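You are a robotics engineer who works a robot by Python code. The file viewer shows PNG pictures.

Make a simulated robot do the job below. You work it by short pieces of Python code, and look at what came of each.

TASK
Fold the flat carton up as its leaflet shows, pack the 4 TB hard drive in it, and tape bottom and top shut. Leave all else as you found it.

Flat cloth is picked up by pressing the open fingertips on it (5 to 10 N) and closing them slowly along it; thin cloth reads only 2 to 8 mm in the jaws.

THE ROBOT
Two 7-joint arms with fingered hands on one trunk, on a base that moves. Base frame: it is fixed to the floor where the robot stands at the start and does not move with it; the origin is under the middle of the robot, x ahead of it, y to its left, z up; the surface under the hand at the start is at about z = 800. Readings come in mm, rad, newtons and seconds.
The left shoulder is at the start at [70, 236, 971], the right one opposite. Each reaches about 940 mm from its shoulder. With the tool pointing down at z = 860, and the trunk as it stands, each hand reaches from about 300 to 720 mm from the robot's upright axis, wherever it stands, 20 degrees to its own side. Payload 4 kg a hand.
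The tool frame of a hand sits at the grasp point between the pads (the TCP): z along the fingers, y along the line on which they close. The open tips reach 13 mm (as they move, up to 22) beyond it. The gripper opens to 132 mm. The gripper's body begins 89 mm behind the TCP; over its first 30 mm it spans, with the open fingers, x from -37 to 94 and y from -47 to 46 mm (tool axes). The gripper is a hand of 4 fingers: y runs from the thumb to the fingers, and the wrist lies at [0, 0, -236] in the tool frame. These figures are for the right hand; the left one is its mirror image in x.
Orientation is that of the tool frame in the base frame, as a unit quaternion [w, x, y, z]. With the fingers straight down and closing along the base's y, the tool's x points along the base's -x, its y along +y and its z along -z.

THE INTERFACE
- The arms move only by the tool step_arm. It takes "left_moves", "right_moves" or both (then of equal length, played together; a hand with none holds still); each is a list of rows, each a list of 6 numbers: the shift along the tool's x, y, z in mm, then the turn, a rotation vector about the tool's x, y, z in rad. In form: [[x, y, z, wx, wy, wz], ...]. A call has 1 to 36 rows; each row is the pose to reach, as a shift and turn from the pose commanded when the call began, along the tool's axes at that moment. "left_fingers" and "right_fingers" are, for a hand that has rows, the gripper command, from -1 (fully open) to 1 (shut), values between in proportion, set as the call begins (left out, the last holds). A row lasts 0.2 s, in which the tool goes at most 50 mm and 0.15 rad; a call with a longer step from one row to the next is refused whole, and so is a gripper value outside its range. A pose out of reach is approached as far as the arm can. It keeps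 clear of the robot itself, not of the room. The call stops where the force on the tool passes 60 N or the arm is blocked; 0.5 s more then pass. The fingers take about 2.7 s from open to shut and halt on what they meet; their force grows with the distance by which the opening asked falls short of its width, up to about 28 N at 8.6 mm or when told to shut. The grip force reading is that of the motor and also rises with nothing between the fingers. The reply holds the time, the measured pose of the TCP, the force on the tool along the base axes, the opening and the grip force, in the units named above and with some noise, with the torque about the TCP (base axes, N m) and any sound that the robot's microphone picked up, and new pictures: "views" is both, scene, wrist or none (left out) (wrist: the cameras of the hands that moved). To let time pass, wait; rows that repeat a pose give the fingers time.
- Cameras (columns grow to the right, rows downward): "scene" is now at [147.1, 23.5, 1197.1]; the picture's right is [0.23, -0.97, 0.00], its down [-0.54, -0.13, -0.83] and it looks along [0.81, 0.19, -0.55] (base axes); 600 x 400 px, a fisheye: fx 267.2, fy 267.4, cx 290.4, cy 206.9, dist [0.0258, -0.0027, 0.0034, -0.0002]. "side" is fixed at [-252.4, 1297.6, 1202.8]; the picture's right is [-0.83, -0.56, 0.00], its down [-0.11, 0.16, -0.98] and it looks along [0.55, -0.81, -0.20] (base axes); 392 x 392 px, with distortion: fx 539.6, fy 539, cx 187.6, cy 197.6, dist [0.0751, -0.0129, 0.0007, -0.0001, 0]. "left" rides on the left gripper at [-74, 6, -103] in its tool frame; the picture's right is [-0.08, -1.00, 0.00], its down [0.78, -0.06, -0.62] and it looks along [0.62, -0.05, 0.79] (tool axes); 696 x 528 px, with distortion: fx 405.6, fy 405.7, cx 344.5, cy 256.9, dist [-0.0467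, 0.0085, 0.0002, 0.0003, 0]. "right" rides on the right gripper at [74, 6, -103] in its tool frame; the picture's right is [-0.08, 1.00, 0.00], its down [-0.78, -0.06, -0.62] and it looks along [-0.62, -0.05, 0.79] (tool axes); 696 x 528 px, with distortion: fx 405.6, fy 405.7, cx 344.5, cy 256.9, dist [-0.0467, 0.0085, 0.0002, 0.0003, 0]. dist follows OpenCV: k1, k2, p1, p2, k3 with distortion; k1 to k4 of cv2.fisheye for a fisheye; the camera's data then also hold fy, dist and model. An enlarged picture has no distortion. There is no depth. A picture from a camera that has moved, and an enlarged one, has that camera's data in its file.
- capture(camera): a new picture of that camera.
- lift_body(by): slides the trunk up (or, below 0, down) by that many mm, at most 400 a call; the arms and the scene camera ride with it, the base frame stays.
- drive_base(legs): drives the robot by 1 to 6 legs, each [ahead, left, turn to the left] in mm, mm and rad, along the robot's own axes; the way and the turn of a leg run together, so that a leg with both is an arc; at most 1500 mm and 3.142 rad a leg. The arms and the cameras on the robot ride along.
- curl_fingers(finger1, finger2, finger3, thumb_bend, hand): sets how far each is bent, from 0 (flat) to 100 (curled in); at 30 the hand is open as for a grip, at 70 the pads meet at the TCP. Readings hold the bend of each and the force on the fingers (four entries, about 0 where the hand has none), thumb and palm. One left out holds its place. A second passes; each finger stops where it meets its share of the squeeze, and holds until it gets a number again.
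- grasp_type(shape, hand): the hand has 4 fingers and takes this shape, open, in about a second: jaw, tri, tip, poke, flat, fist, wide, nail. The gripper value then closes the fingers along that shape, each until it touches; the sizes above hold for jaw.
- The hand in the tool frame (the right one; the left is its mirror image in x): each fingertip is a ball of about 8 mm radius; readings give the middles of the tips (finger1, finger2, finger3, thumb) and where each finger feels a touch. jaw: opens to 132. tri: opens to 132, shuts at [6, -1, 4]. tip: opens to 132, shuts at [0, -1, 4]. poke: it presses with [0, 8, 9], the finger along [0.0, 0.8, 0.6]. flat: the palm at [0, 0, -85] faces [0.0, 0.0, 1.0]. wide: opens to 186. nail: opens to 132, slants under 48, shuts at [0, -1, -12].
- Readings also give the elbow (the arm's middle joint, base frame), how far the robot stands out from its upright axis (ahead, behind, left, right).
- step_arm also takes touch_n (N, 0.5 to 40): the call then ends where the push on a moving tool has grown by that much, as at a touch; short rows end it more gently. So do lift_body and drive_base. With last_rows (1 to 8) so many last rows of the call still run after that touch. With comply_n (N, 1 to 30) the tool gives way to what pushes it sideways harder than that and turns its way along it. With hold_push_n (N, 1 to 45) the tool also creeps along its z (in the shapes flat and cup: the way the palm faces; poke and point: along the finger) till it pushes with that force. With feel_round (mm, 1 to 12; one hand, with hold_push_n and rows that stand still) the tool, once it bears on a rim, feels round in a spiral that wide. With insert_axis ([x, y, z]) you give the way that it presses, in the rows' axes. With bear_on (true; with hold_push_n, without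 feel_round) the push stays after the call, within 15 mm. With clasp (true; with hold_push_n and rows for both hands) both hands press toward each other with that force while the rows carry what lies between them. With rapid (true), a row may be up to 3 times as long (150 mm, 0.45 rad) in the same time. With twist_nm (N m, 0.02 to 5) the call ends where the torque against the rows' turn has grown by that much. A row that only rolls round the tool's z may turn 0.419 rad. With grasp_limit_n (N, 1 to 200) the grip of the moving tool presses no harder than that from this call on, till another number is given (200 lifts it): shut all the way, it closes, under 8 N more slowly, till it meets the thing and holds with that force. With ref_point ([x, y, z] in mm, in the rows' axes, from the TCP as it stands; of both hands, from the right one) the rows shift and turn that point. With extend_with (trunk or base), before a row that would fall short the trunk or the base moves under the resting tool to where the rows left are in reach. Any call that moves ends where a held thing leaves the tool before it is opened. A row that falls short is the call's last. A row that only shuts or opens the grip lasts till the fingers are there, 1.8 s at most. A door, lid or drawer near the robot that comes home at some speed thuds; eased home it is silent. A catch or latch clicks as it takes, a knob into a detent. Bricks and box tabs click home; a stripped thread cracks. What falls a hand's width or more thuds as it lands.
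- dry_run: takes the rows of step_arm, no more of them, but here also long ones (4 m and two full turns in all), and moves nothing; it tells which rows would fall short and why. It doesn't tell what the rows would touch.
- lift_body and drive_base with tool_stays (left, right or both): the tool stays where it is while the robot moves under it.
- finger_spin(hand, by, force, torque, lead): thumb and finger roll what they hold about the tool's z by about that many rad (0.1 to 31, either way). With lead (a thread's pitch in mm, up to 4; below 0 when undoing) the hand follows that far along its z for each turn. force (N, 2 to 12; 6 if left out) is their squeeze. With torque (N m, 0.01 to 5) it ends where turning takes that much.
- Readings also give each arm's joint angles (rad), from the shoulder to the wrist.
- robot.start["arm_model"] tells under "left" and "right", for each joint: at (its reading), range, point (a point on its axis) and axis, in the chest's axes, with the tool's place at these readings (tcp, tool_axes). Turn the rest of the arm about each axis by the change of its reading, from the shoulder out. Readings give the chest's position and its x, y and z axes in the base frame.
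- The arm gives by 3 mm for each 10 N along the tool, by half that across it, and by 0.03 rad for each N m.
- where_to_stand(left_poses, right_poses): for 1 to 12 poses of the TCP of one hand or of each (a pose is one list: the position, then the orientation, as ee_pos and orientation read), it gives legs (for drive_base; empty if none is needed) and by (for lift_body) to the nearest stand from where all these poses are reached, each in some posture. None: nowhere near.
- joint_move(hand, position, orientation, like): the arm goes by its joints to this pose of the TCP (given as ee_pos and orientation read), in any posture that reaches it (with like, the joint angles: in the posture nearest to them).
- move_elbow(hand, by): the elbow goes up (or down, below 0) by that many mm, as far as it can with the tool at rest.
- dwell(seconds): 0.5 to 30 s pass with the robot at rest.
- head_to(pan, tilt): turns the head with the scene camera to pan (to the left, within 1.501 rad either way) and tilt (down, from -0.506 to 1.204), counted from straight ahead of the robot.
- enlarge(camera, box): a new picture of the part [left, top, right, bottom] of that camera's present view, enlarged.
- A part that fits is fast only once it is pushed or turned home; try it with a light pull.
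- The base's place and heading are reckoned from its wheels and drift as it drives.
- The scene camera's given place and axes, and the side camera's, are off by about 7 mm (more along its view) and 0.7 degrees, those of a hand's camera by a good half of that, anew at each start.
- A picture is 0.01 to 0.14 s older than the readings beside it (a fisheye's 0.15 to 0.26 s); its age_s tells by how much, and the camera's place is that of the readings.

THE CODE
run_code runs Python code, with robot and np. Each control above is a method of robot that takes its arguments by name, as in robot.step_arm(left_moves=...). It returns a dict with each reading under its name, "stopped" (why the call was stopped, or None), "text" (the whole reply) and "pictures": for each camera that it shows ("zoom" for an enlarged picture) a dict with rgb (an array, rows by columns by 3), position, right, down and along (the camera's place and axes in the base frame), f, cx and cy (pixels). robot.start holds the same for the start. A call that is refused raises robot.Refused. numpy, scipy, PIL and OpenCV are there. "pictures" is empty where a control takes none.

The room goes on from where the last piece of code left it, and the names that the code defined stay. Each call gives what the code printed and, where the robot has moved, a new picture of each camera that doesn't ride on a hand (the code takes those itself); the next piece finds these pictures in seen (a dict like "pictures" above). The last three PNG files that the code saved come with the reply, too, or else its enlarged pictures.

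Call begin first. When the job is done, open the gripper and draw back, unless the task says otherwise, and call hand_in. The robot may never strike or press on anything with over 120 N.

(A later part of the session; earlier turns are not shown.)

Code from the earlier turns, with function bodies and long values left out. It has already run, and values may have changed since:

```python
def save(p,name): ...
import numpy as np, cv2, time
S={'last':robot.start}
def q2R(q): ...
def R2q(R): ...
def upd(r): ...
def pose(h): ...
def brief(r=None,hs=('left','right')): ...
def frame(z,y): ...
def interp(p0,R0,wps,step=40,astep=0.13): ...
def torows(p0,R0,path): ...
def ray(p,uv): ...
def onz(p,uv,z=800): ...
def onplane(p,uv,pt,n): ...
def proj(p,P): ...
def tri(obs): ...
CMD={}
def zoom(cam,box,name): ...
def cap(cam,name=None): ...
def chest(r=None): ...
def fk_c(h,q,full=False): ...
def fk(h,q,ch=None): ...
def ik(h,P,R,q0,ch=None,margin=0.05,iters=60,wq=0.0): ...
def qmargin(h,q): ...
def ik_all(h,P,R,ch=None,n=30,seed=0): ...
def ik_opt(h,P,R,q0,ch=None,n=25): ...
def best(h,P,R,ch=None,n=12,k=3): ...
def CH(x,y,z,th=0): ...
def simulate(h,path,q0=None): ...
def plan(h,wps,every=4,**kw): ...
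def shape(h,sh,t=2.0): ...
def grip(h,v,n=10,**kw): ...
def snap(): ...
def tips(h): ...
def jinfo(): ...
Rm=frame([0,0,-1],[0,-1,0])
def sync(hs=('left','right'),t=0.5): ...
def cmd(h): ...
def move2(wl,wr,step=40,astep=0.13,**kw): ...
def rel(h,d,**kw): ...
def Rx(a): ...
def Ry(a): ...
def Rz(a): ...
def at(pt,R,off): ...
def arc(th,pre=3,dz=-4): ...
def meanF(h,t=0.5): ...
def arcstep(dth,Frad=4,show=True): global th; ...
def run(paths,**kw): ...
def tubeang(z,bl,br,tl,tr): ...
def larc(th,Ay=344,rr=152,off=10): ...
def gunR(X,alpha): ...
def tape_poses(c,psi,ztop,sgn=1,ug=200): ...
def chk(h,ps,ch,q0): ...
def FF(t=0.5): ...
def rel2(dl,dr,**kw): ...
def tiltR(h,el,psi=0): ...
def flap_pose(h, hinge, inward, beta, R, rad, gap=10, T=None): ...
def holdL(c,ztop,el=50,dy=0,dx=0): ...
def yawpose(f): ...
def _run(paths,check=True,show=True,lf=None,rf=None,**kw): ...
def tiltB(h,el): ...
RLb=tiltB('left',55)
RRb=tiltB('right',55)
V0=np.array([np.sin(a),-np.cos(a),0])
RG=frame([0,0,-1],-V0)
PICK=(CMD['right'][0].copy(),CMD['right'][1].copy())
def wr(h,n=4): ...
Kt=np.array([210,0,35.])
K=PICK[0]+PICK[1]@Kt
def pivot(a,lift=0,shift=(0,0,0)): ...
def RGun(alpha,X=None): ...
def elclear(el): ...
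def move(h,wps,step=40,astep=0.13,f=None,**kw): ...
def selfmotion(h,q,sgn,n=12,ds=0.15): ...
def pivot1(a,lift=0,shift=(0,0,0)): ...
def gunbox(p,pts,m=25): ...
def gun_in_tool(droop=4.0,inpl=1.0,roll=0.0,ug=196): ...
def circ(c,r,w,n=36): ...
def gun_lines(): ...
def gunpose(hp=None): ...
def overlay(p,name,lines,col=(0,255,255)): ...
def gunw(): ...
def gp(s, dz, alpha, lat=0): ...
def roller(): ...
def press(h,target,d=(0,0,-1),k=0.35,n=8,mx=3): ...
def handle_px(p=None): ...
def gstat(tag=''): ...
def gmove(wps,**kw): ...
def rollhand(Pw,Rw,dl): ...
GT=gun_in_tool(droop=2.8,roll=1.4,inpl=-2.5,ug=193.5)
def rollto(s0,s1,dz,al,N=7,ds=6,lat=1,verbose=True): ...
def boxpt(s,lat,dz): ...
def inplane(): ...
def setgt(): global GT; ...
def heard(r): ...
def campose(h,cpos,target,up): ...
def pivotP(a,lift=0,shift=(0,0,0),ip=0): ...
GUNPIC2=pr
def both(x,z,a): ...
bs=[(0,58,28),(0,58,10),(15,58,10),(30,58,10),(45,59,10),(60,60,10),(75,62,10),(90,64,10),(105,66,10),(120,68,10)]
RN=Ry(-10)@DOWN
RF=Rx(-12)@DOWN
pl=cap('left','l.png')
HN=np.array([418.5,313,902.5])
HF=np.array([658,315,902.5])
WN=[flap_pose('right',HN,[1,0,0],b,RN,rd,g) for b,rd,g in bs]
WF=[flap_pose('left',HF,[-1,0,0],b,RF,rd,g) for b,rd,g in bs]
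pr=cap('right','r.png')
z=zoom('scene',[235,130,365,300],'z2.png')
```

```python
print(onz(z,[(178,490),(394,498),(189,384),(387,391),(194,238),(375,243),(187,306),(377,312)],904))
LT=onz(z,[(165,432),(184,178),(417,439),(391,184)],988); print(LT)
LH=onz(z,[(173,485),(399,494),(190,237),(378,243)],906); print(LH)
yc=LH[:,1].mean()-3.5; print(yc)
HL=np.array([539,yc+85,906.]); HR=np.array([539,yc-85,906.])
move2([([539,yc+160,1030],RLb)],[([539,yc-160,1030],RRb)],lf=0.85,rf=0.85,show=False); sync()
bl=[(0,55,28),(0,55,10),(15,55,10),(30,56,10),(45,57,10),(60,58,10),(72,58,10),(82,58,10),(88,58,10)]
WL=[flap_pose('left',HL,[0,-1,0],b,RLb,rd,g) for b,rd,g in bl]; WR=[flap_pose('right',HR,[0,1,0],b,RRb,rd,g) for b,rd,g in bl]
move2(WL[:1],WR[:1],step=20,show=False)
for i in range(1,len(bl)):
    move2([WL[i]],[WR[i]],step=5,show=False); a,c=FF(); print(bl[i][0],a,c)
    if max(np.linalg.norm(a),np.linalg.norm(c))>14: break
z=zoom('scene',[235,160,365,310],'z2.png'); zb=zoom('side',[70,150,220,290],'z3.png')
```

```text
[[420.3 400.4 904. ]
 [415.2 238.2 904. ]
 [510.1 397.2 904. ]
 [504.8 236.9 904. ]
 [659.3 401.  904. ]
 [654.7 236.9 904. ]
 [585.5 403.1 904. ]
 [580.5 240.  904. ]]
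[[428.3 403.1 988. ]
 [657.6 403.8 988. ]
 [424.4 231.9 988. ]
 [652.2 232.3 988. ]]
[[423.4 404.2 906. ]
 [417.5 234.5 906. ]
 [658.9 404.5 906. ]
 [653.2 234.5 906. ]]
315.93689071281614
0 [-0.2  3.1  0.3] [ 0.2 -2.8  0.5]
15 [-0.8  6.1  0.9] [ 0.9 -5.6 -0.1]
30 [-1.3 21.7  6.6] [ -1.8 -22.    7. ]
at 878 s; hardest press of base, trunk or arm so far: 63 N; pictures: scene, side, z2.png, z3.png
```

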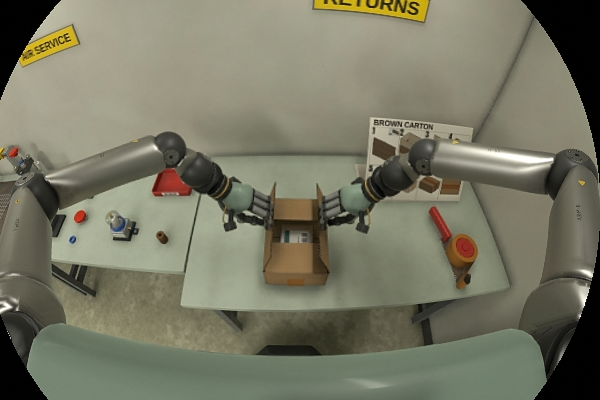

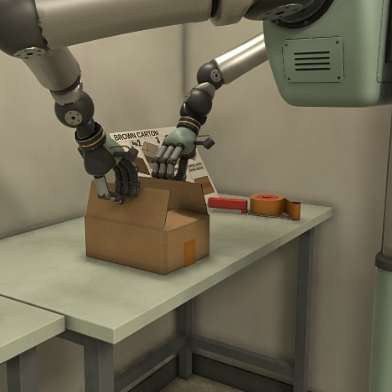

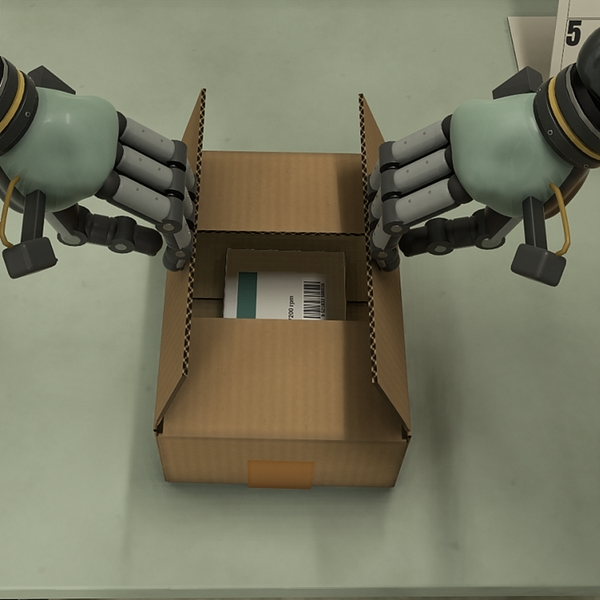

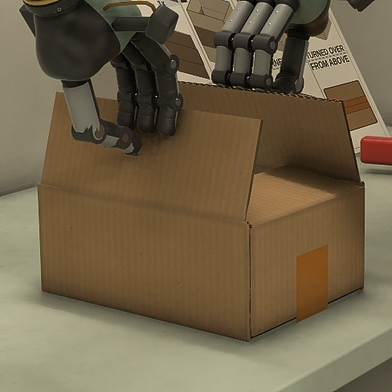

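```python
move2([WL[2],WL[1],WL[0]],[WR[2],WR[1],WR[0]],step=5,stop_ok=True,show=False)
move2([([539,yc+160,1030],RLb),([560,500,1080],frame([0,-0.4,-1],[-1,0,0]))],[([539,yc-160,1030],RRb),([500,200,1060],RN)],lf=0.7,rf=0.7,show=False)
z=zoom('scene',[235,160,365,310],'z2.png')
move2([([620,330,1040],RF)],[([450,300,1040],RN)],show=False); sync()
WN2=[flap_pose('right',HN,[1,0,0],b,RN,rd,g) for b,rd,g in ((80,64,30),(90,64,10),(105,66,10),(118,68,10),(126,69,10),(132,70,10))]
WF2=[flap_pose('left',HF,[-1,0,0],b,RF,rd,g) for b,rd,g in ((80,64,30),(90,64,10),(105,66,10),(118,68,10),(127,69,10),(134,70,10))]
for a,b in zip(WN2,WF2): print(a[0],b[0])
print(robot.dry_run(left_moves=torows(*CMD['left'],WF2),right_moves=torows(*CMD['right'],WN2))['text'])
```

```text
[475.4 313.  948.6] [601.8 316.  956.9]
[481.6 313.  921.8] [594.  316.  922.4]
[486.6 313.  910. ] [589.2 316.  909.3]
[489.4 313.  897.5] [586.7 316.  896.7]
[489.6 313.  889. ] [586.8 316.  887.2]
[489.1 313.  882.2] [587.8 316.  879.3]
every row is in reach
left fingertips at the last pose, as now bent (base frame): [[613.0, 333.0, 870.0], [590.0, 333.0, 869.0], [567.0, 333.0, 869.0], [590.0, 297.0, 879.0]]
right fingertips at the last pose, as now bent (base frame): [[468.0, 332.0, 872.0], [490.0, 332.0, 876.0], [513.0, 332.0, 880.0], [490.0, 295.0, 878.0]]
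at 889 s; hardest press of base, trunk or arm so far: 63 N; pictures: scene, side, z2.png
```

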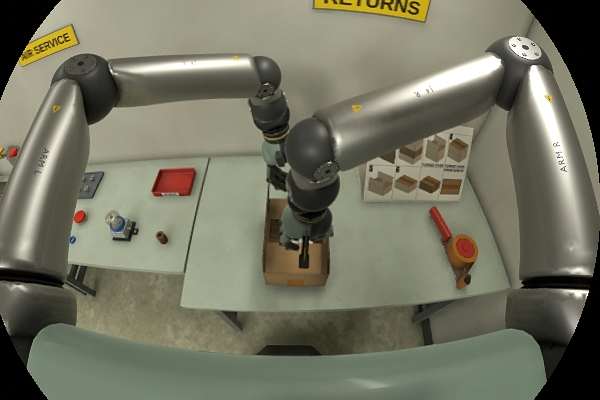

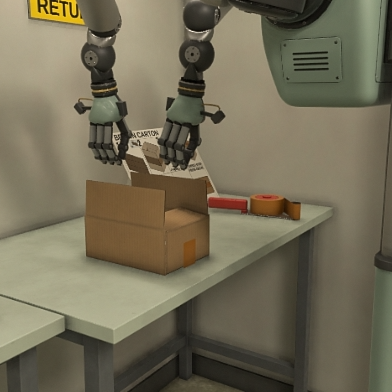

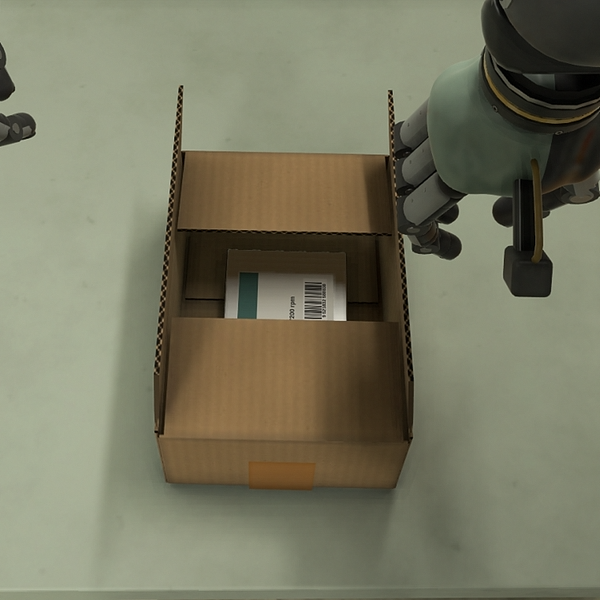

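```python
move2(WF2[:1],WN2[:1],step=12,show=False)
for i in range(1,6):
    move2([WF2[i]],[WN2[i]],step=4,show=False); a,c=FF(); print(i,a,c)
    if max(np.linalg.norm(a),np.linalg.norm(c))>12: break
move2([([596,316,935],RF),([615,316,1000],RF),([620,330,1040],RF)],[([482,313,935],RN),([462,313,1000],RN),([450,300,1040],RN)],step=10,show=False)
move2([([560,500,1080],frame([0,-0.4,-1],[-1,0,0]))],[([520,140,1060],tiltB('right',60))],show=False)
z=zoom('scene',[245,170,355,300],'z2.png'); zb=zoom('side',[130,170,220,260],'z3.png')
```

```text
1 [ 0.1 -0.2  0.4] [0.  0.  1.3]
2 [ 0.2 -0.2  2.7] [0.1 0.1 1.6]
3 [ 0.2 -0.1  4. ] [ 0.2 -0.2  3.6]
4 [-0.5  0.1  4.1] [ 0.4 -0.1  3.9]
5 [-0.9 -0.2  3.6] [ 1.1 -0.5  3.3]
at 907 s; hardest press of base, trunk or arm so far: 63 N; pictures: scene, side, z2.png, z3.png
```

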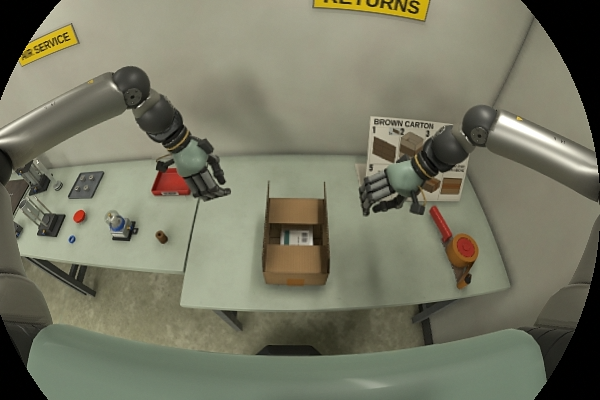

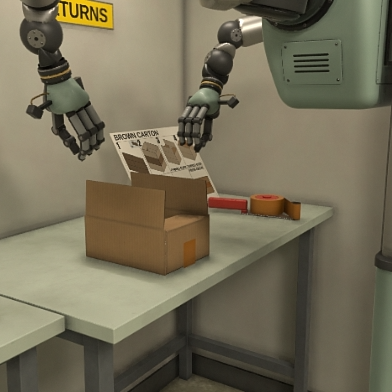

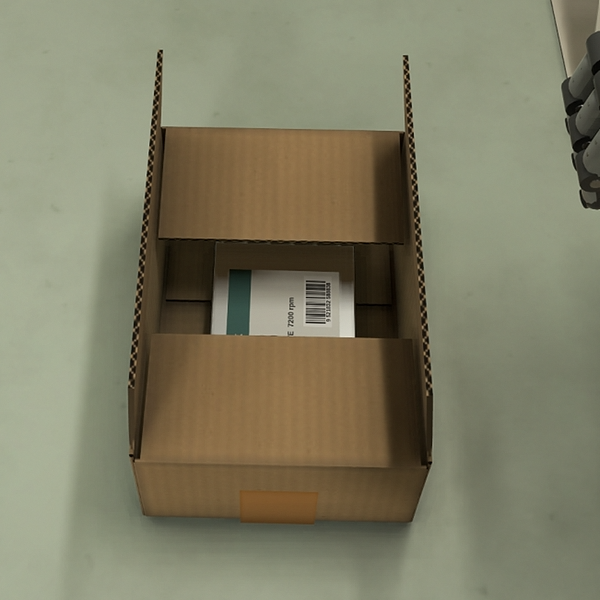

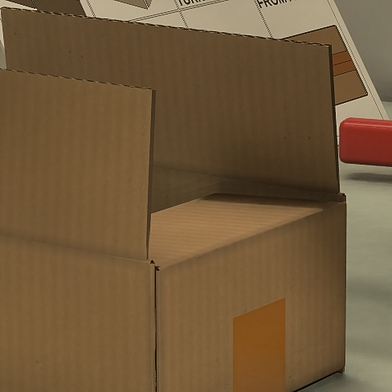

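```python
move2([([539,yc+160,1030],RLb)],[([539,yc-160,1030],RRb)],lf=0.85,rf=0.85,show=False); sync()
bl=[(0,55,28),(0,55,10),(12,55,10),(22,55,10),(32,56,10),(45,57,10),(60,58,10),(72,58,10),(82,58,10),(88,58,10)]
WL=[flap_pose('left',HL,[0,-1,0],b,RLb,rd,g) for b,rd,g in bl]; WR=[flap_pose('right',HR,[0,1,0],b,RRb,rd,g) for b,rd,g in bl]
move2(WL[:1],WR[:1],step=20,show=False); ok=True
for i in range(1,len(bl)):
    move2([WL[i]],[WR[i]],step=5,show=False); a,c=FF(); print(bl[i][0],a,c)
    if max(np.linalg.norm(a),np.linalg.norm(c))>13: ok=False; break
if ok:
    for i in range(7):
        dl=-2 if a[2]<8 else 0; dr=-2 if c[2]<8 else 0
        if dl==0 and dr==0: break
        rel2([0,0,dl],[0,0,dr],show=False); a,c=FF(); print(a,c,tips('left')[3],tips('right')[3])
z=zoom('scene',[235,160,365,310],'z2.png'); zb=zoom('side',[70,150,220,290],'z3.png')
```

```text
0 [ 0.1 -0.1 -0.3] [0.  0.2 0.1]
12 [-0.3  1.9  0.3] [-0.1 -1.8  0.1]
22 [ 0.2  5.1 -0. ] [-0.4 -4.4 -0.6]
32 [-0.   6.   0.6] [ 0.6 -5.5  0.5]
45 [-0.3  5.5  1.7] [ 0.4 -5.4  1.9]
60 [0.4 6.  5. ] [ 0.3 -5.7  4.7]
72 [0.5 4.8 5.1] [ 0.6 -4.6  4.7]
82 [-0.7  4.1  5.7] [-0.8 -3.5  5.1]
88 [-0.3  3.2  5.7] [-0.  -2.5  3.6]
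[-0.8  2.3  4.9] [ 1.2 -3.   4.5] [537.  356.2 915.4] [540.6 276.  920.8]
[-0.3  1.5  4.9] [ 1.2 -1.4  4.3] [538.  358.4 918.4] [540.4 276.1 918.6]
[-0.7  2.1  5.2] [ 0.9 -1.1  4.6] [537.8 355.6 913.7] [538.8 275.8 916.3]
[-0.1  2.3  7.3] [ 0.7 -1.1  4.2] [538.9 356.9 914.2] [539.6 274.3 913.2]
[-2.2  3.8 10. ] [ 0.2 -2.6  6.4] [537.9 356.8 914.5] [540.4 277.1 913.4]
[-2.1  2.6 10.8] [ 0.6 -2.9  8.8] [538.7 357.5 913.3] [540.  277.2 913.1]
at 933 s; hardest press of base, trunk or arm so far: 63 N; pictures: scene, side, z2.png, z3.png
```

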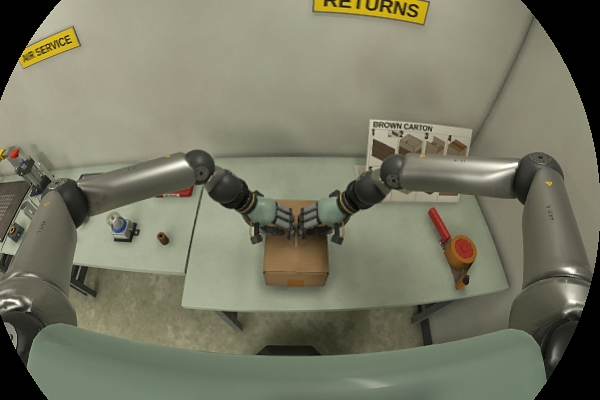

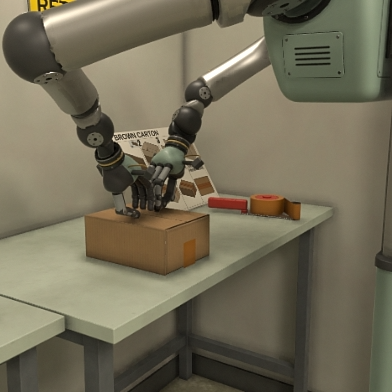

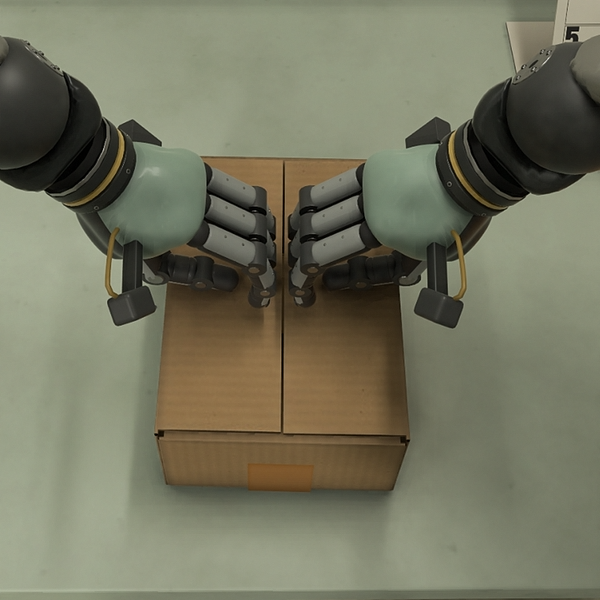

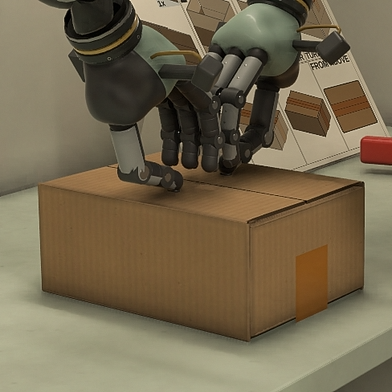

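```python
SE=onz(z,[(282,432),(284,160),(155,434),(410,439)],905); print(SE)
ws=[(80,58,10),(65,58,12),(50,58,14),(40,58,40)]
move2([flap_pose('left',HL,[0,-1,0],b,RLb,rd,g) for b,rd,g in ws],[flap_pose('right',HR,[0,1,0],b,RRb,rd,g) for b,rd,g in ws],step=6,stop_ok=True,show=False)
move2([([520,490,1020],RLb)],[([540,130,1030],RRb)],show=False)
D=onz(GUNPIC2,[(346,65),(355,314)],846); print(D,np.degrees(np.arctan2(*(D[1]-D[0])[[1,0]])))
RG2=Rz(2)@RG
move('right',[([550,0,1030],frame([0,0.2,-1],-V0)),([570,-150,980],RG2),([586,-206,909],RG2)],f=0.25); sync(); jinfo()
pr=cap('right','r.png'); print(handle_px(pr))
```

```text
[[424.9 320.2 905. ]
 [656.5 317.3 905. ]
 [422.9 406.7 905. ]
 [420.6 233.4 905. ]]
[[ 547.9 -214.8  846. ]
 [ 676.3 -182.7  846. ]] 14.00677659860027
t 940.9 stopped: None
right p [588.7, -208.8, 909.5] z [-0.0, 0.0, -1.0] y [-0.24, 0.97, 0.0] F [0.6, -0.4, 0.3] gap 47.5 ff [0.1, 0.0, 0.0, 0.0, 0.0, 0.1]
left q [1.349, 1.04, -1.566, 1.916, -0.967, 0.232, 0.876] elbow [296.7, 854.1, 1328.1]
right q [1.593, 0.937, -2.224, 1.072, -0.998, 0.304, -0.012] elbow [332.1, -166.3, 1358.7]
[np.float64(354.0), -1, 302]
at 941 s; hardest press of base, trunk or arm so far: 63 N; pictures: scene, side, r.png
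```

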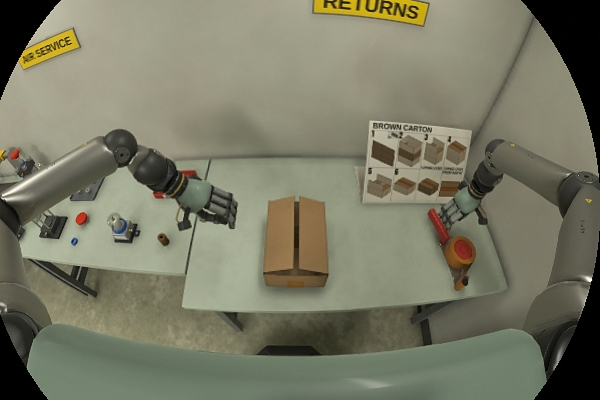

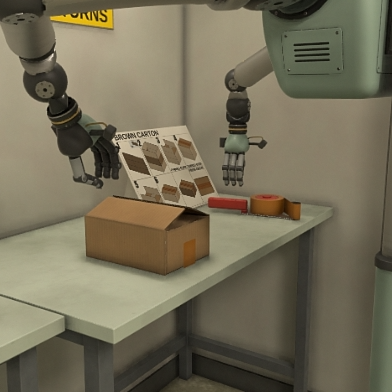

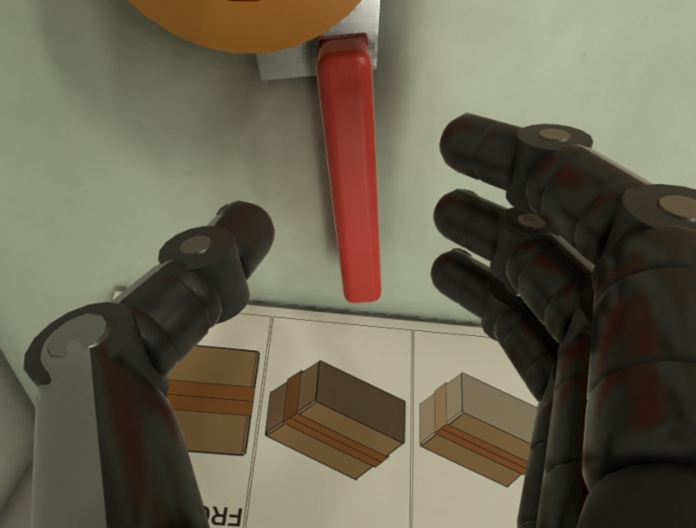

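```python
p,R=pose('right'); Hh=(onz(pr,[(344,51),(362,301)],846)-p)@R; print(Hh)
Pg=p+RG2@np.array([Hh[0,0]-34,0,0]); Pg[2]=835; print(Pg)
move('right',[([Pg[0],Pg[1],870],RG2)],step=15,show=False)
move('right',[(Pg,RG2)],step=4,touch_n=3)
r=grip('right',1,12); sync(('right',)); brief(None,('right',)); print(r['right_touch'],handle_px())
PICK1=PICK; PICK=(CMD['right'][0].copy(),CMD['right'][1].copy()); K1=K.copy(); K=PICK[0]+PICK[1]@Kt; print(K,K1)
pr=cap('right','r.png')
wp=[pivotP(a,-1.5) for a in (10,20,30,40,50)]+[pivotP(54,10),pivotP(68,30,(20,20,0)),pivotP(86,60,(80,80,0)),([480,-60,1090],frame([0.75,0.66,0],[-0.66,0.75,0])),([480,70,1090],RGun(90))]
plan('right',wp,every=3)
```

```text
[[ 41.3   4.   63.6]
 [-90.6   3.9  63.7]]
[ 581.2 -210.6  835. ]
t 944.6 stopped: None
right p [581.4, -207.0, 835.8] z [-0.0, -0.0, -1.0] y [-0.24, 0.97, -0.0] F [0.3, 0.1, -0.1] gap 47.5 ff [0.0, 0.1, 0.1, 0.0, 0.1, 0.0]
t 948.7 stopped: None
right p [581.4, -207.1, 835.6] z [-0.0, -0.0, -1.0] y [-0.24, 0.97, -0.0] F [0.1, 0.2, -0.1] gap 16.7 ff [8.0, 9.3, 8.4, 0.0, 25.7, 0.0]
[[22.9, 8.3, 4.7], [0.4, 8.0, 4.5], [-22.4, 8.6, 5.0], [-0.2, -14.3, 2.7]] [np.float64(339.5), np.float64(362.5), 439]
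[ 377.2 -256.8  801.5] [ 378.2 -248.3  800.1]
[1.44, 0.99, -2.16, 1.11, -0.81, 0.22, 0.01] 0.0 [ 317.9 -178.4 1327.5]
[1.54, 1.33, -2.12, 1.48, -0.65, 0.06, -0.05] 0.0 [ 215.8 -235.  1351.9]
[1.55, 1.64, -2.11, 1.71, -0.42, 0.04, -0.19] 0.0 [ 110.9 -252.6 1355.8]
[1.54, 1.88, -2.18, 1.82, -0.12, 0.16, -0.33] 0.0 [  25.8 -243.1 1356.9]
[1.59, 2.11, -2.31, 1.9, 0.16, 0.37, -0.43] 0.0 [ -48.1 -215.6 1347.3]
[1.98, 2.39, -2.5, 1.95, 0.08, 0.52, -0.65] 0.001 [-101.9 -156.8 1253.5]
[2.28, 2.38, -2.52, 1.9, -0.41, 0.69, -0.84] 0.0 [ -57.  -157.5 1197.7]
[2.81, 2.49, -2.52, 1.69, -1.31, 0.67, -1.24] 0.001 [  47.  -130.1 1113.6]
[2.92, 2.52, -2.52, 1.86, -1.42, 0.61, -1.1] 0.268 [  72.8 -122.4 1102.5]
[2.92, 2.46, -2.52, 2.0, -1.42, 0.67, -0.97] 0.453 [  75.7 -137.2 1114.8]
every row is in reach
right fingertips at the last pose, as now bent (base frame): [[465.0, 75.0, 1066.0], [465.0, 75.0, 1089.0], [465.0, 75.0, 1112.0], [499.0, 73.0, 1089.0]]
at 949 s; hardest press of base, trunk or arm so far: 63 N; pictures: scene, side, r.png
```

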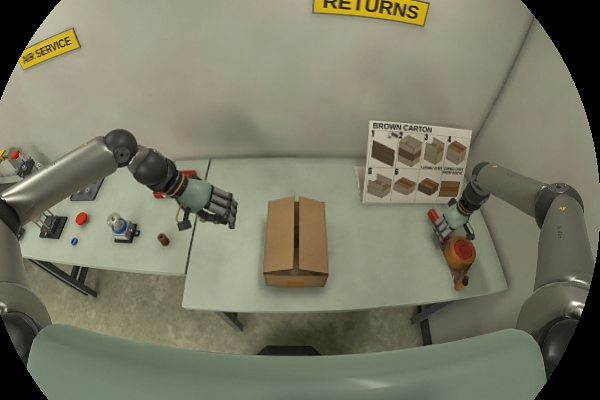

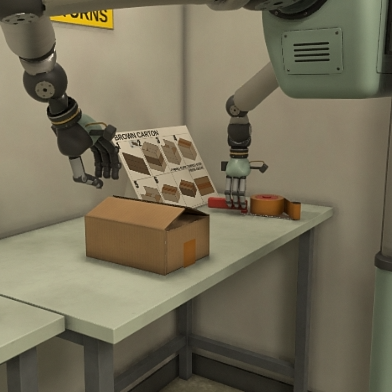

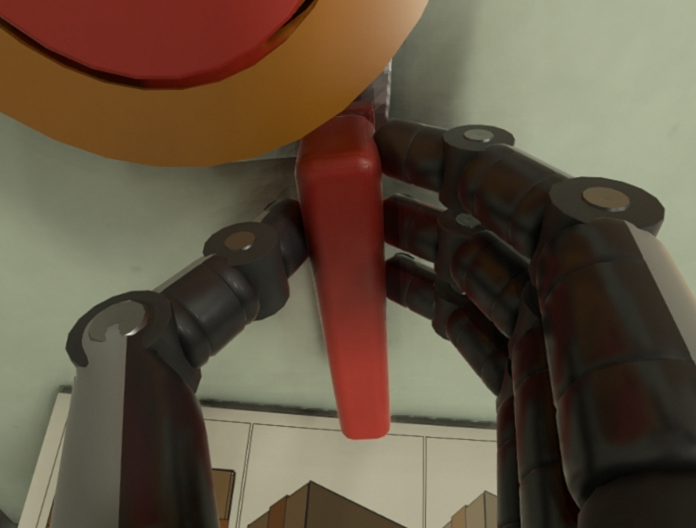

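```python
move('right',[pivotP(a,-1.5) for a in (10,20)],step=6,astep=0.04,show=False); print(meanF('right'))
r=upd(robot.drive_base(legs=[[-35,0,0]],tool_stays='both')); print(r['stopped'],r['robot x, y, heading']); sync(); print(meanF('right')); jinfo()
wp=[pivotP(a,-1.5) for a in (30,40,48)]+[pivotP(52,10,(10,0,0))]
def yawed(a,psi,P): return (np.array(P,float),Rz(psi)@PICK[1]@Ry(-a))
wp2=[yawed(62,15,[545,-170,1040]),yawed(78,40,[540,-70,1070]),([500,70,1070],RGun(90))]
plan('right',wp+wp2,every=3)
```

```text
[-0.2  0.  -2.8]
None [0.5, 333.2, 0.009]
[ 0.2 -0.3 -2.4]
left q [1.365, 0.965, -1.56, 1.778, -0.993, 0.278, 0.829] elbow [284.9, 837.6, 1325.8]
right q [1.496, 1.248, -2.07, 1.368, -0.653, 0.105, -0.044] elbow [211.3, -222.1, 1348.2]
[1.5, 1.35, -2.06, 1.47, -0.58, 0.07, -0.07] 0.0 [ 177.  -237.2 1349.9]
[1.49, 1.63, -2.06, 1.69, -0.32, 0.07, -0.19] 0.0 [  79.3 -253.6 1356.3]
[1.48, 1.8, -2.11, 1.78, -0.08, 0.17, -0.27] 0.0 [  19.8 -249.8 1360.4]
[1.51, 1.67, -2.12, 1.69, 0.03, 0.4, -0.31] 0.0 [  65.9 -253.6 1355.6]
[1.47, 1.54, -2.21, 1.6, 0.34, 0.73, -0.28] 0.0 [ 108.3 -251.4 1349.3]
[1.35, 1.35, -2.21, 1.47, 0.64, 0.99, -0.15] 0.0 [ 167.8 -238.2 1331.1]
[1.16, 1.16, -2.04, 1.33, 0.82, 1.24, -0.02] 0.0 [ 219.2 -211.6 1293.3]
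[1.1, 1.09, -1.97, 1.28, 0.84, 1.33, 0.01] 0.0 [ 233.9 -199.5 1277.5]
every row is in reach
right fingertips at the last pose, as now bent (base frame): [[487.0, 75.0, 1048.0], [486.0, 75.0, 1071.0], [486.0, 75.0, 1094.0], [520.0, 73.0, 1071.0]]
at 955 s; hardest press of base, trunk or arm so far: 63 N; pictures: scene, side
```

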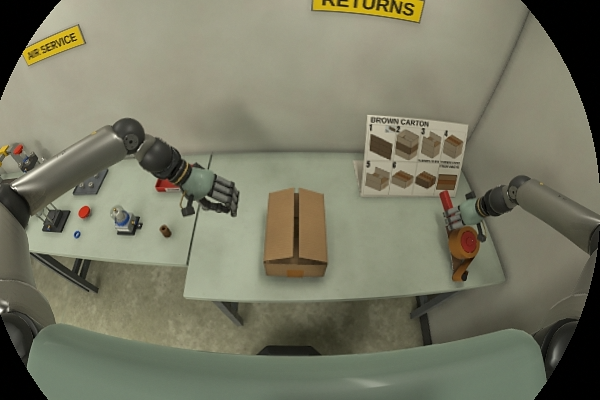

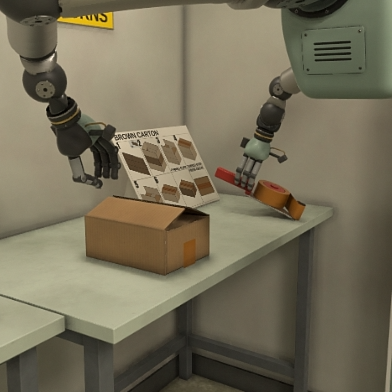

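```python
move('right',wp[:3],step=6,astep=0.04,show=False); print(meanF('right'))
move('right',wp[3:]+wp2,step=14,astep=0.06); sync(); jinfo(); print(handle_px())
pr=cap('right','r.png')
z=zoom('scene',[245,170,355,300],'z2.png')
```

```text
[ 0.5 -0.4 -4.4]
t 965.9 stopped: None
right p [499.6, 68.6, 1070.4] z [-0.0, 1.0, 0.0] y [-1.0, -0.0, 0.01] F [0.5, 0.6, -3.7] gap 17.2 ff [11.0, 9.1, 8.0, 0.0, 27.9, 0.1]
left q [1.363, 0.965, -1.562, 1.777, -0.993, 0.278, 0.827] elbow [286.8, 836.9, 1326.9]
right q [1.087, 1.122, -1.92, 1.318, 0.726, 1.34, -0.084] elbow [225.9, -201.2, 1282.1]
[np.float64(339.0), np.float64(362.5), 440]
at 966 s; hardest press of base, trunk or arm so far: 63 N; pictures: scene, side, r.png, z2.png
```

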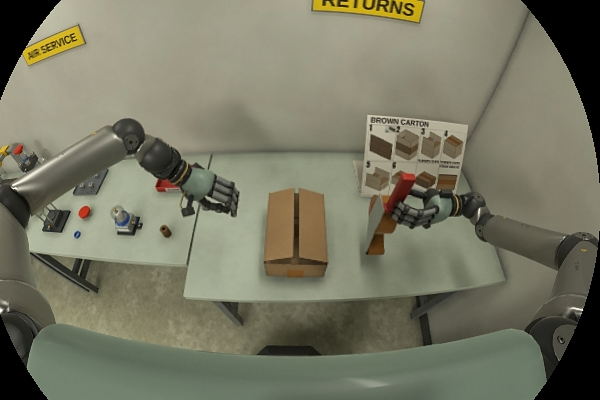

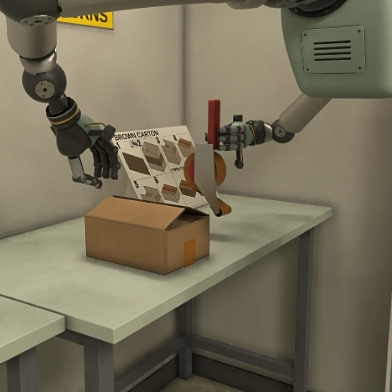

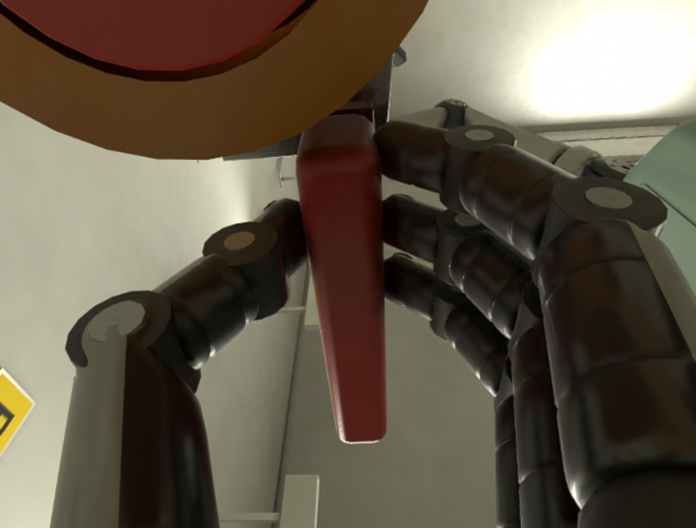

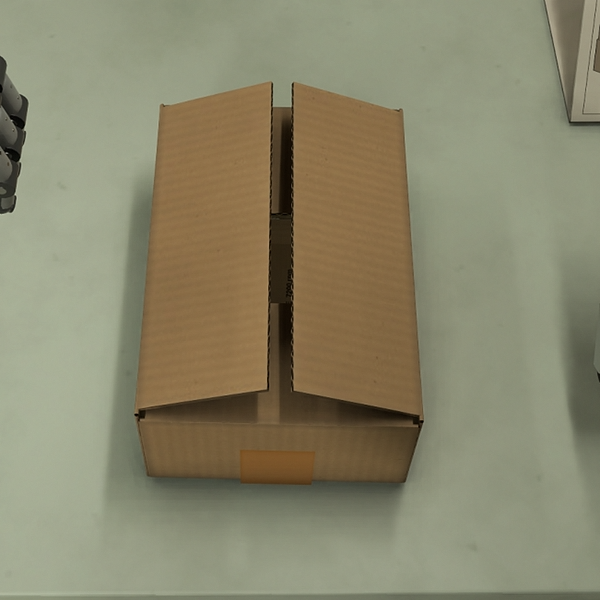

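```python
Hc=onz(z,[(135,417),(424,421),(160,104),(403,109)],904); print(Hc); BC=Hc.mean(0); d=(Hc[2]+Hc[3]-Hc[0]-Hc[1]); yaw=np.degrees(np.arctan2(d[1],d[0])); print(BC,yaw)
BOX=dict(c=np.array([BC[0]+1,BC[1]-3.5]),yaw=yaw-0.3,top=905.5,half=123)
UG=195; DROOP=1.0; ROLL=1.0
def setgt():
    global GT
    ip=inplane(); GT=gun_in_tool(droop=DROOP,roll=ROLL,inpl=ip,ug=UG); return ip
print(setgt())
r=upd(robot.move_elbow(hand='right',by=-100)); sync(); jinfo()
move('right',[gp(0,75,85,-200),gp(-100,72,85,0),gp(-160,60,85,0),gp(-160,25,85,0)],step=25); sync(); print(roller()); jinfo()
o,Rg=gunpose()
za=zoom('scene',gunbox(cap('scene'),[o+[0,0,100],o+[-80,0,-30]],14),'z1.png')
zb=zoom('side',gunbox(cap('side'),[o+[0,0,130],o+[-100,0,-60]],8),'z2.png')
overlay(za,'z3.png',gunw())
```

```text
[[421.1 406.7 904. ]
 [419.7 233.  904. ]
 [661.5 404.5 904. ]
 [658.  229.8 904. ]]
[540.1 318.5 904. ] -0.648343898270996
-1.9148936170212765
left q [1.365, 0.967, -1.56, 1.78, -0.995, 0.278, 0.829] elbow [286.7, 836.6, 1328.1]
right q [0.782, 0.977, -0.991, 1.105, -1.408, 1.257, -1.691] elbow [238.4, -174.9, 1232.5]
t 974.6 stopped: None
right p [715.2, 306.4, 1129.1] z [0.0, 1.0, -0.02] y [-1.0, 0.0, -0.06] F [-0.9, 0.0, -4.5] gap 17.6 ff [10.5, 8.9, 8.6, 0.0, 27.7, 0.0]
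[-161.2   26.6   -1.4   84.8]
left q [1.363, 0.969, -1.56, 1.784, -0.991, 0.276, 0.829] elbow [286.7, 836.6, 1328.1]
right q [1.251, 0.293, -1.381, 0.48, -0.798, 1.295, -1.108] elbow [399.1, 27.9, 1273.7]
at 975 s; hardest press of base, trunk or arm so far: 63 N; pictures: scene, side, z1.png, z2.png, z3.png
```

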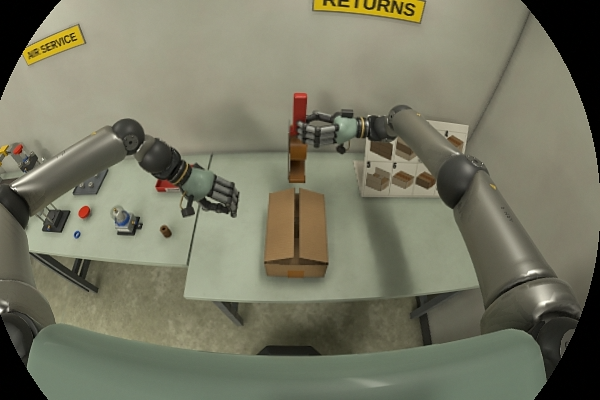

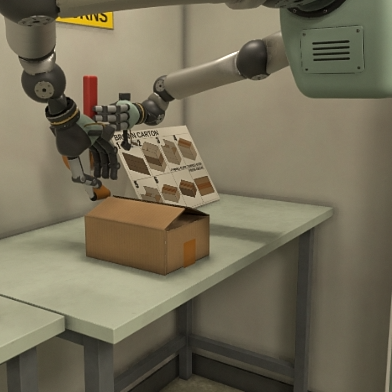

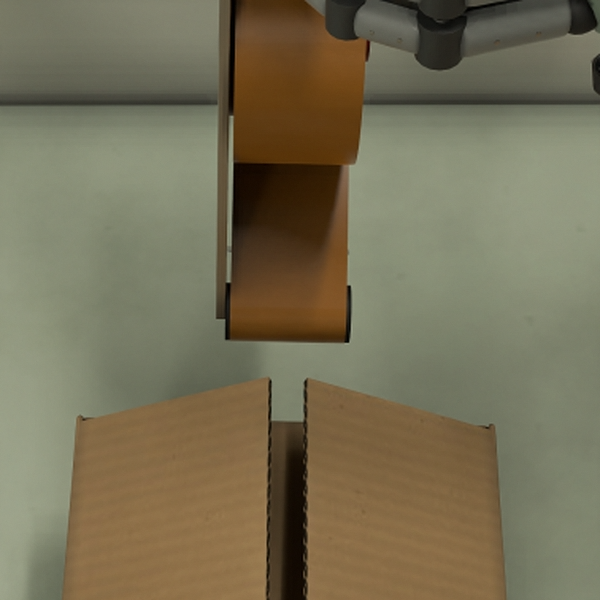

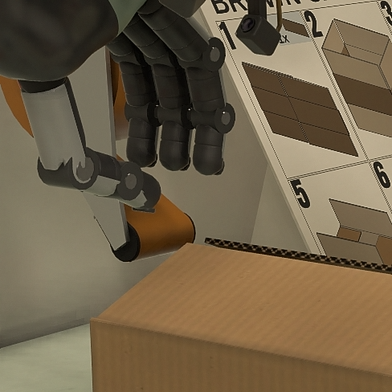

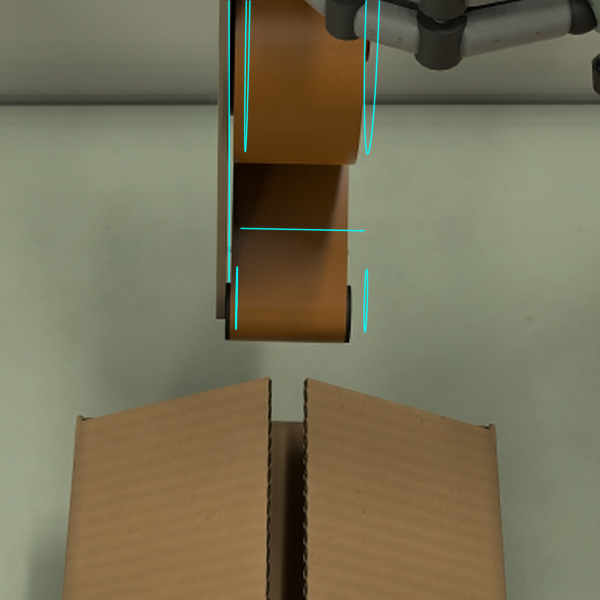

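```python
pc=boxpt(52,0.5,0); print(pc)
move('left',[([490,380,1000],frame([0,-0.3,-1],[0,-1,0])),([pc[0],pc[1],985],Rm),([pc[0],pc[1],965],Rm)],f=0.45,show=False); sync(('left',))
pl=cap('left','l.png')
for zt in (950,937,927,921):
    move('left',[([pc[0],pc[1],zt],Rm)],step=4,show=False); F=meanF('left'); print(zt,F,S['last']['left_finger forces'])
press('left',14)
gmove([(-158,25,85,0),(-156,-48,85,0)],step=12); sync(('right',)); F0,T0=wr('right'); print(F0); jinfo()
s=-147
while s<-124:
    gmove([(s,-48,85,0)],step=3); F=gstat(s)
    if F[0]>0.7: break
    s+=3
zb=zoom('side',[45,130,175,260],'z2.png')
```

```text
[489.1 316.3 905.5]
950 [ 0. -0. -0.] [0.0, 0.0, 0.0, 0.0, 0.1, 0.1]
937 [ 0.5 -0.1  2.6] [0.0, 0.8, 0.6, 0.0, 1.3, 0.0]
927 [ 1.2 -0.3  5.3] [0.7, 1.6, 0.2, 0.0, 2.3, 0.1]
921 [ 0.5 -0.4  5.4] [2.0, 0.0, 0.1, 0.0, 3.0, 0.1]
left F [ 0.6 -0.9 13. ] [4.3, 4.0, 0.4, 0.0, 2.1, 0.0] [913.2 913.5 912.7 914.7]
[-0.1  0.  -4.1]
left q [1.525, 0.066, -1.974, 1.475, -1.159, -0.012, 1.408] elbow [417.8, 563.1, 1343.6]
right q [1.112, 0.136, -1.583, 0.192, 0.005, 1.499, -0.513] elbow [384.5, 84.6, 1222.3]
-147 roller [-144.4  -45.7   -0.5   85.2] F [ 0.6 -0.2 -0.2] T [-0.05, 0.1, 0.0] ff [9.8, 9.3, 7.4, 0.0, 26.3] gap 17.0 L [-1.5 -1.2 13.5]
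-144 roller [-141.7  -46.6   -1.1   85.2] F [ 0.8 -0.3 -0. ] T [-0.01, 0.09, 0.0] ff [9.7, 9.3, 7.5, 0.0, 26.3] gap 17.0 L [-1.4 -1.4 13.1]
at 999 s; hardest press of base, trunk or arm so far: 63 N; pictures: scene, side, l.png, z2.png
```

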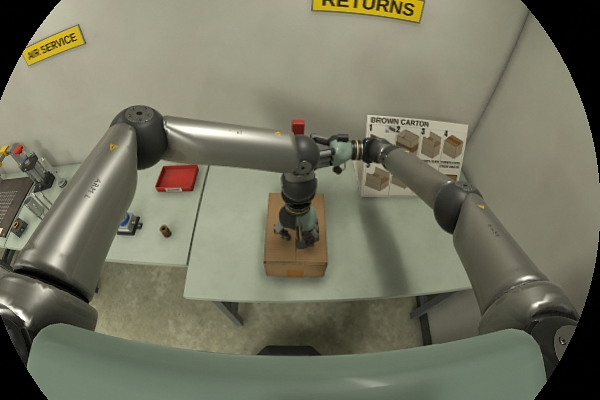

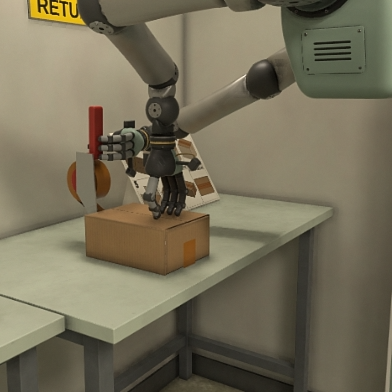

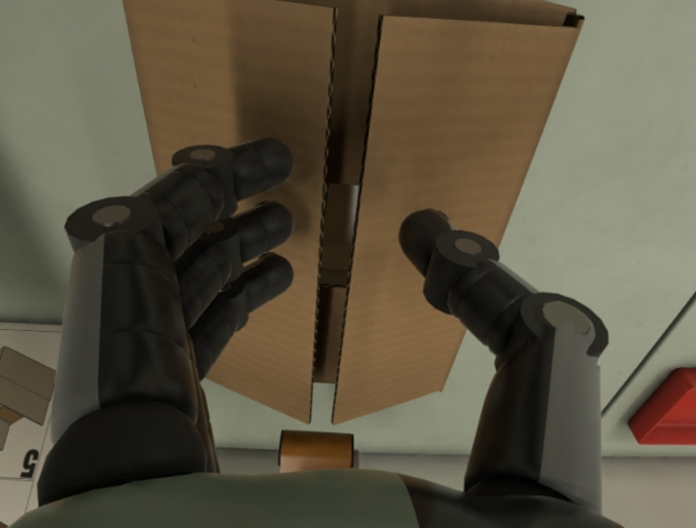

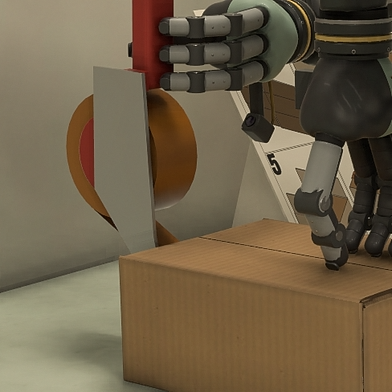

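```python
p,R=CMD['left']; move('left',[(p+[0,0,-0.5],Rx(-2)@R)],astep=0.02,show=False); print(meanF('left'),S['last']['left_finger forces'],tips('left')[:,2])
while s<-120:
    s+=3; gmove([(s,-48,85,0)],step=3); F=gstat(s)
    if S['last']['right_wrist_torque'][1]<-0.02: break
Pw,Rw=CMD['right']
for dl in (5,10,14,17,20):
    r=move('right',[rollhand(Pw,Rw,dl)],astep=0.02,show=False); F=gstat(dl); print(heard(r))
    if F[0]>5.3 or S['last']['right_wrist_torque'][1]<-0.95: break
zb=zoom('side',[45,130,175,260],'z2.png')
```

```text
[ 0.   0.1 14.1] [1.2, 1.8, 0.9, 0.1, 10.3, 0.0] [914.1 914.  913.5 915.5]
-141 roller [-141.2  -46.7   -1.7   85. ] F [ 0.9  0.1 -0. ] T [-0.05, 0.01, -0.04] ff [9.2, 9.1, 8.2, 0.0, 27.1] gap 16.9 L [-0.5  0.2 14. ]
-138 roller [-138.6  -44.9   -2.2   84.9] F [1.1 0.  0.1] T [-0.05, -0.05, -0.02] ff [9.1, 9.2, 8.5, 0.1, 27.4] gap 16.8 L [-0.4  0.6 14.5]
5 roller [-122.5  -44.9    0.5   89.3] F [ 3.  -0.  -0.2] T [-0.05, -0.38, -0.01] ff [7.2, 9.0, 10.8, 0.0, 29.2] gap 16.2 L [-0.5  0.4 14.3]
[]
10 roller [-105.9  -42.     0.3   94.2] F [3.7 0.3 0.1] T [-0.02, -0.66, 0.02] ff [4.6, 9.5, 13.9, 0.0, 31.4] gap 16.6 L [-0.6  0.4 14.6]
[]
14 roller [-94.2 -38.6  -0.5  97.8] F [ 4.6 -0.6  0.5] T [-0.1, -0.83, -0.01] ff [3.0, 9.7, 16.5, 0.0, 33.9] gap 16.6 L [-0.7  0.2 14.4]
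['heard: rip']
17 roller [-87.4 -35.8  -1.7 100.4] F [ 5.6 -0.5  0. ] T [-0.06, -0.97, -0.01] ff [0.9, 9.1, 18.6, 0.1, 33.9] gap 17.0 L [-0.5  0.4 14.8]
[]
at 1010 s; hardest press of base, trunk or arm so far: 63 N; pictures: scene, side, z2.png
```

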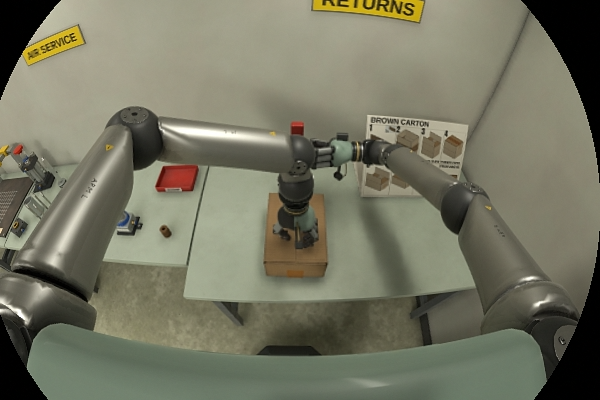

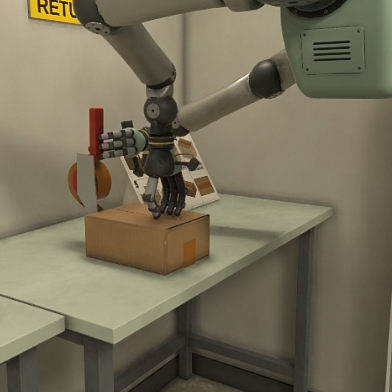

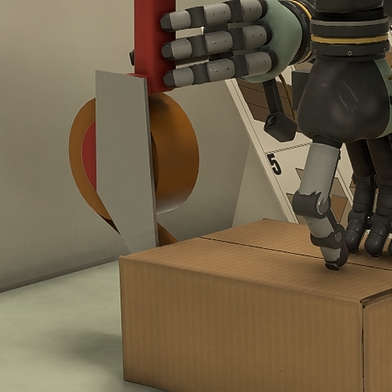

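```python
p,R=CMD['left']; move('left',[(p,Rx(0.8)@R)],astep=0.02,show=False); print(meanF('left'),S['last']['left_finger forces'])
for i in range(3):
    r=rel('right',[0,0,12],step=3,show=False); F=gstat(i); print(heard(r))
move('right',[(CMD['right'][0],Rw)],astep=0.03,show=False); gstat('unwound')
CMD['right']=(CMD['right'][0],Rw)
rel('right',[0,0,18],step=3,show=False); rel('right',[0,0,14],step=3,show=False); print(setgt()); gstat('up')
zb=zoom('side',[65,170,135,240],'z2.png')
```

```text
[-0.7 -0.5 14.3] [2.2, 2.5, 2.0, 0.1, 7.8, 0.0]
0 roller [-85.5 -23.7  -0.6 100.5] F [ 5.5 -0.2 -0.2] T [-0.04, -0.88, -0.04] ff [3.6, 8.5, 18.5, 0.0, 35.4] gap 17.1 L [-0.7 -0.5 14.3]
['heard: rip']
1 roller [-85.4 -10.6  -0.5 100.5] F [ 5.6 -0.1 -0.9] T [-0.07, -0.97, -0.02] ff [1.7, 8.4, 19.1, 0.0, 34.3] gap 18.1 L [-0.3 -0.4 14.4]
[]
2 roller [-87.1   0.6  -1.7 100.4] F [ 5.  -0.4 -0.2] T [-0.09, -0.88, 0.03] ff [1.5, 8.5, 18.8, 0.1, 33.6] gap 17.5 L [-0.5 -0.7 14.3]
['heard: rip']
unwound roller [-135.3  -10.     0.3   85.2] F [-0.  -0.  -0.1] T [-0.04, 0.14, 0.02] ff [8.0, 7.7, 11.2, 0.0, 26.4] gap 17.8 L [-0.3  0.1 14.1]
-4.25531914893617
up roller [-143.6   18.7   -1.9   82.8] F [-0.1  0.3 -0. ] T [-0.02, 0.11, 0.02] ff [9.1, 8.0, 10.1, 0.1, 26.6] gap 17.8 L [ 0.3 -0.5 14. ]
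at 1023 s; hardest press of base, trunk or arm so far: 63 N; pictures: scene, side, z2.png
```

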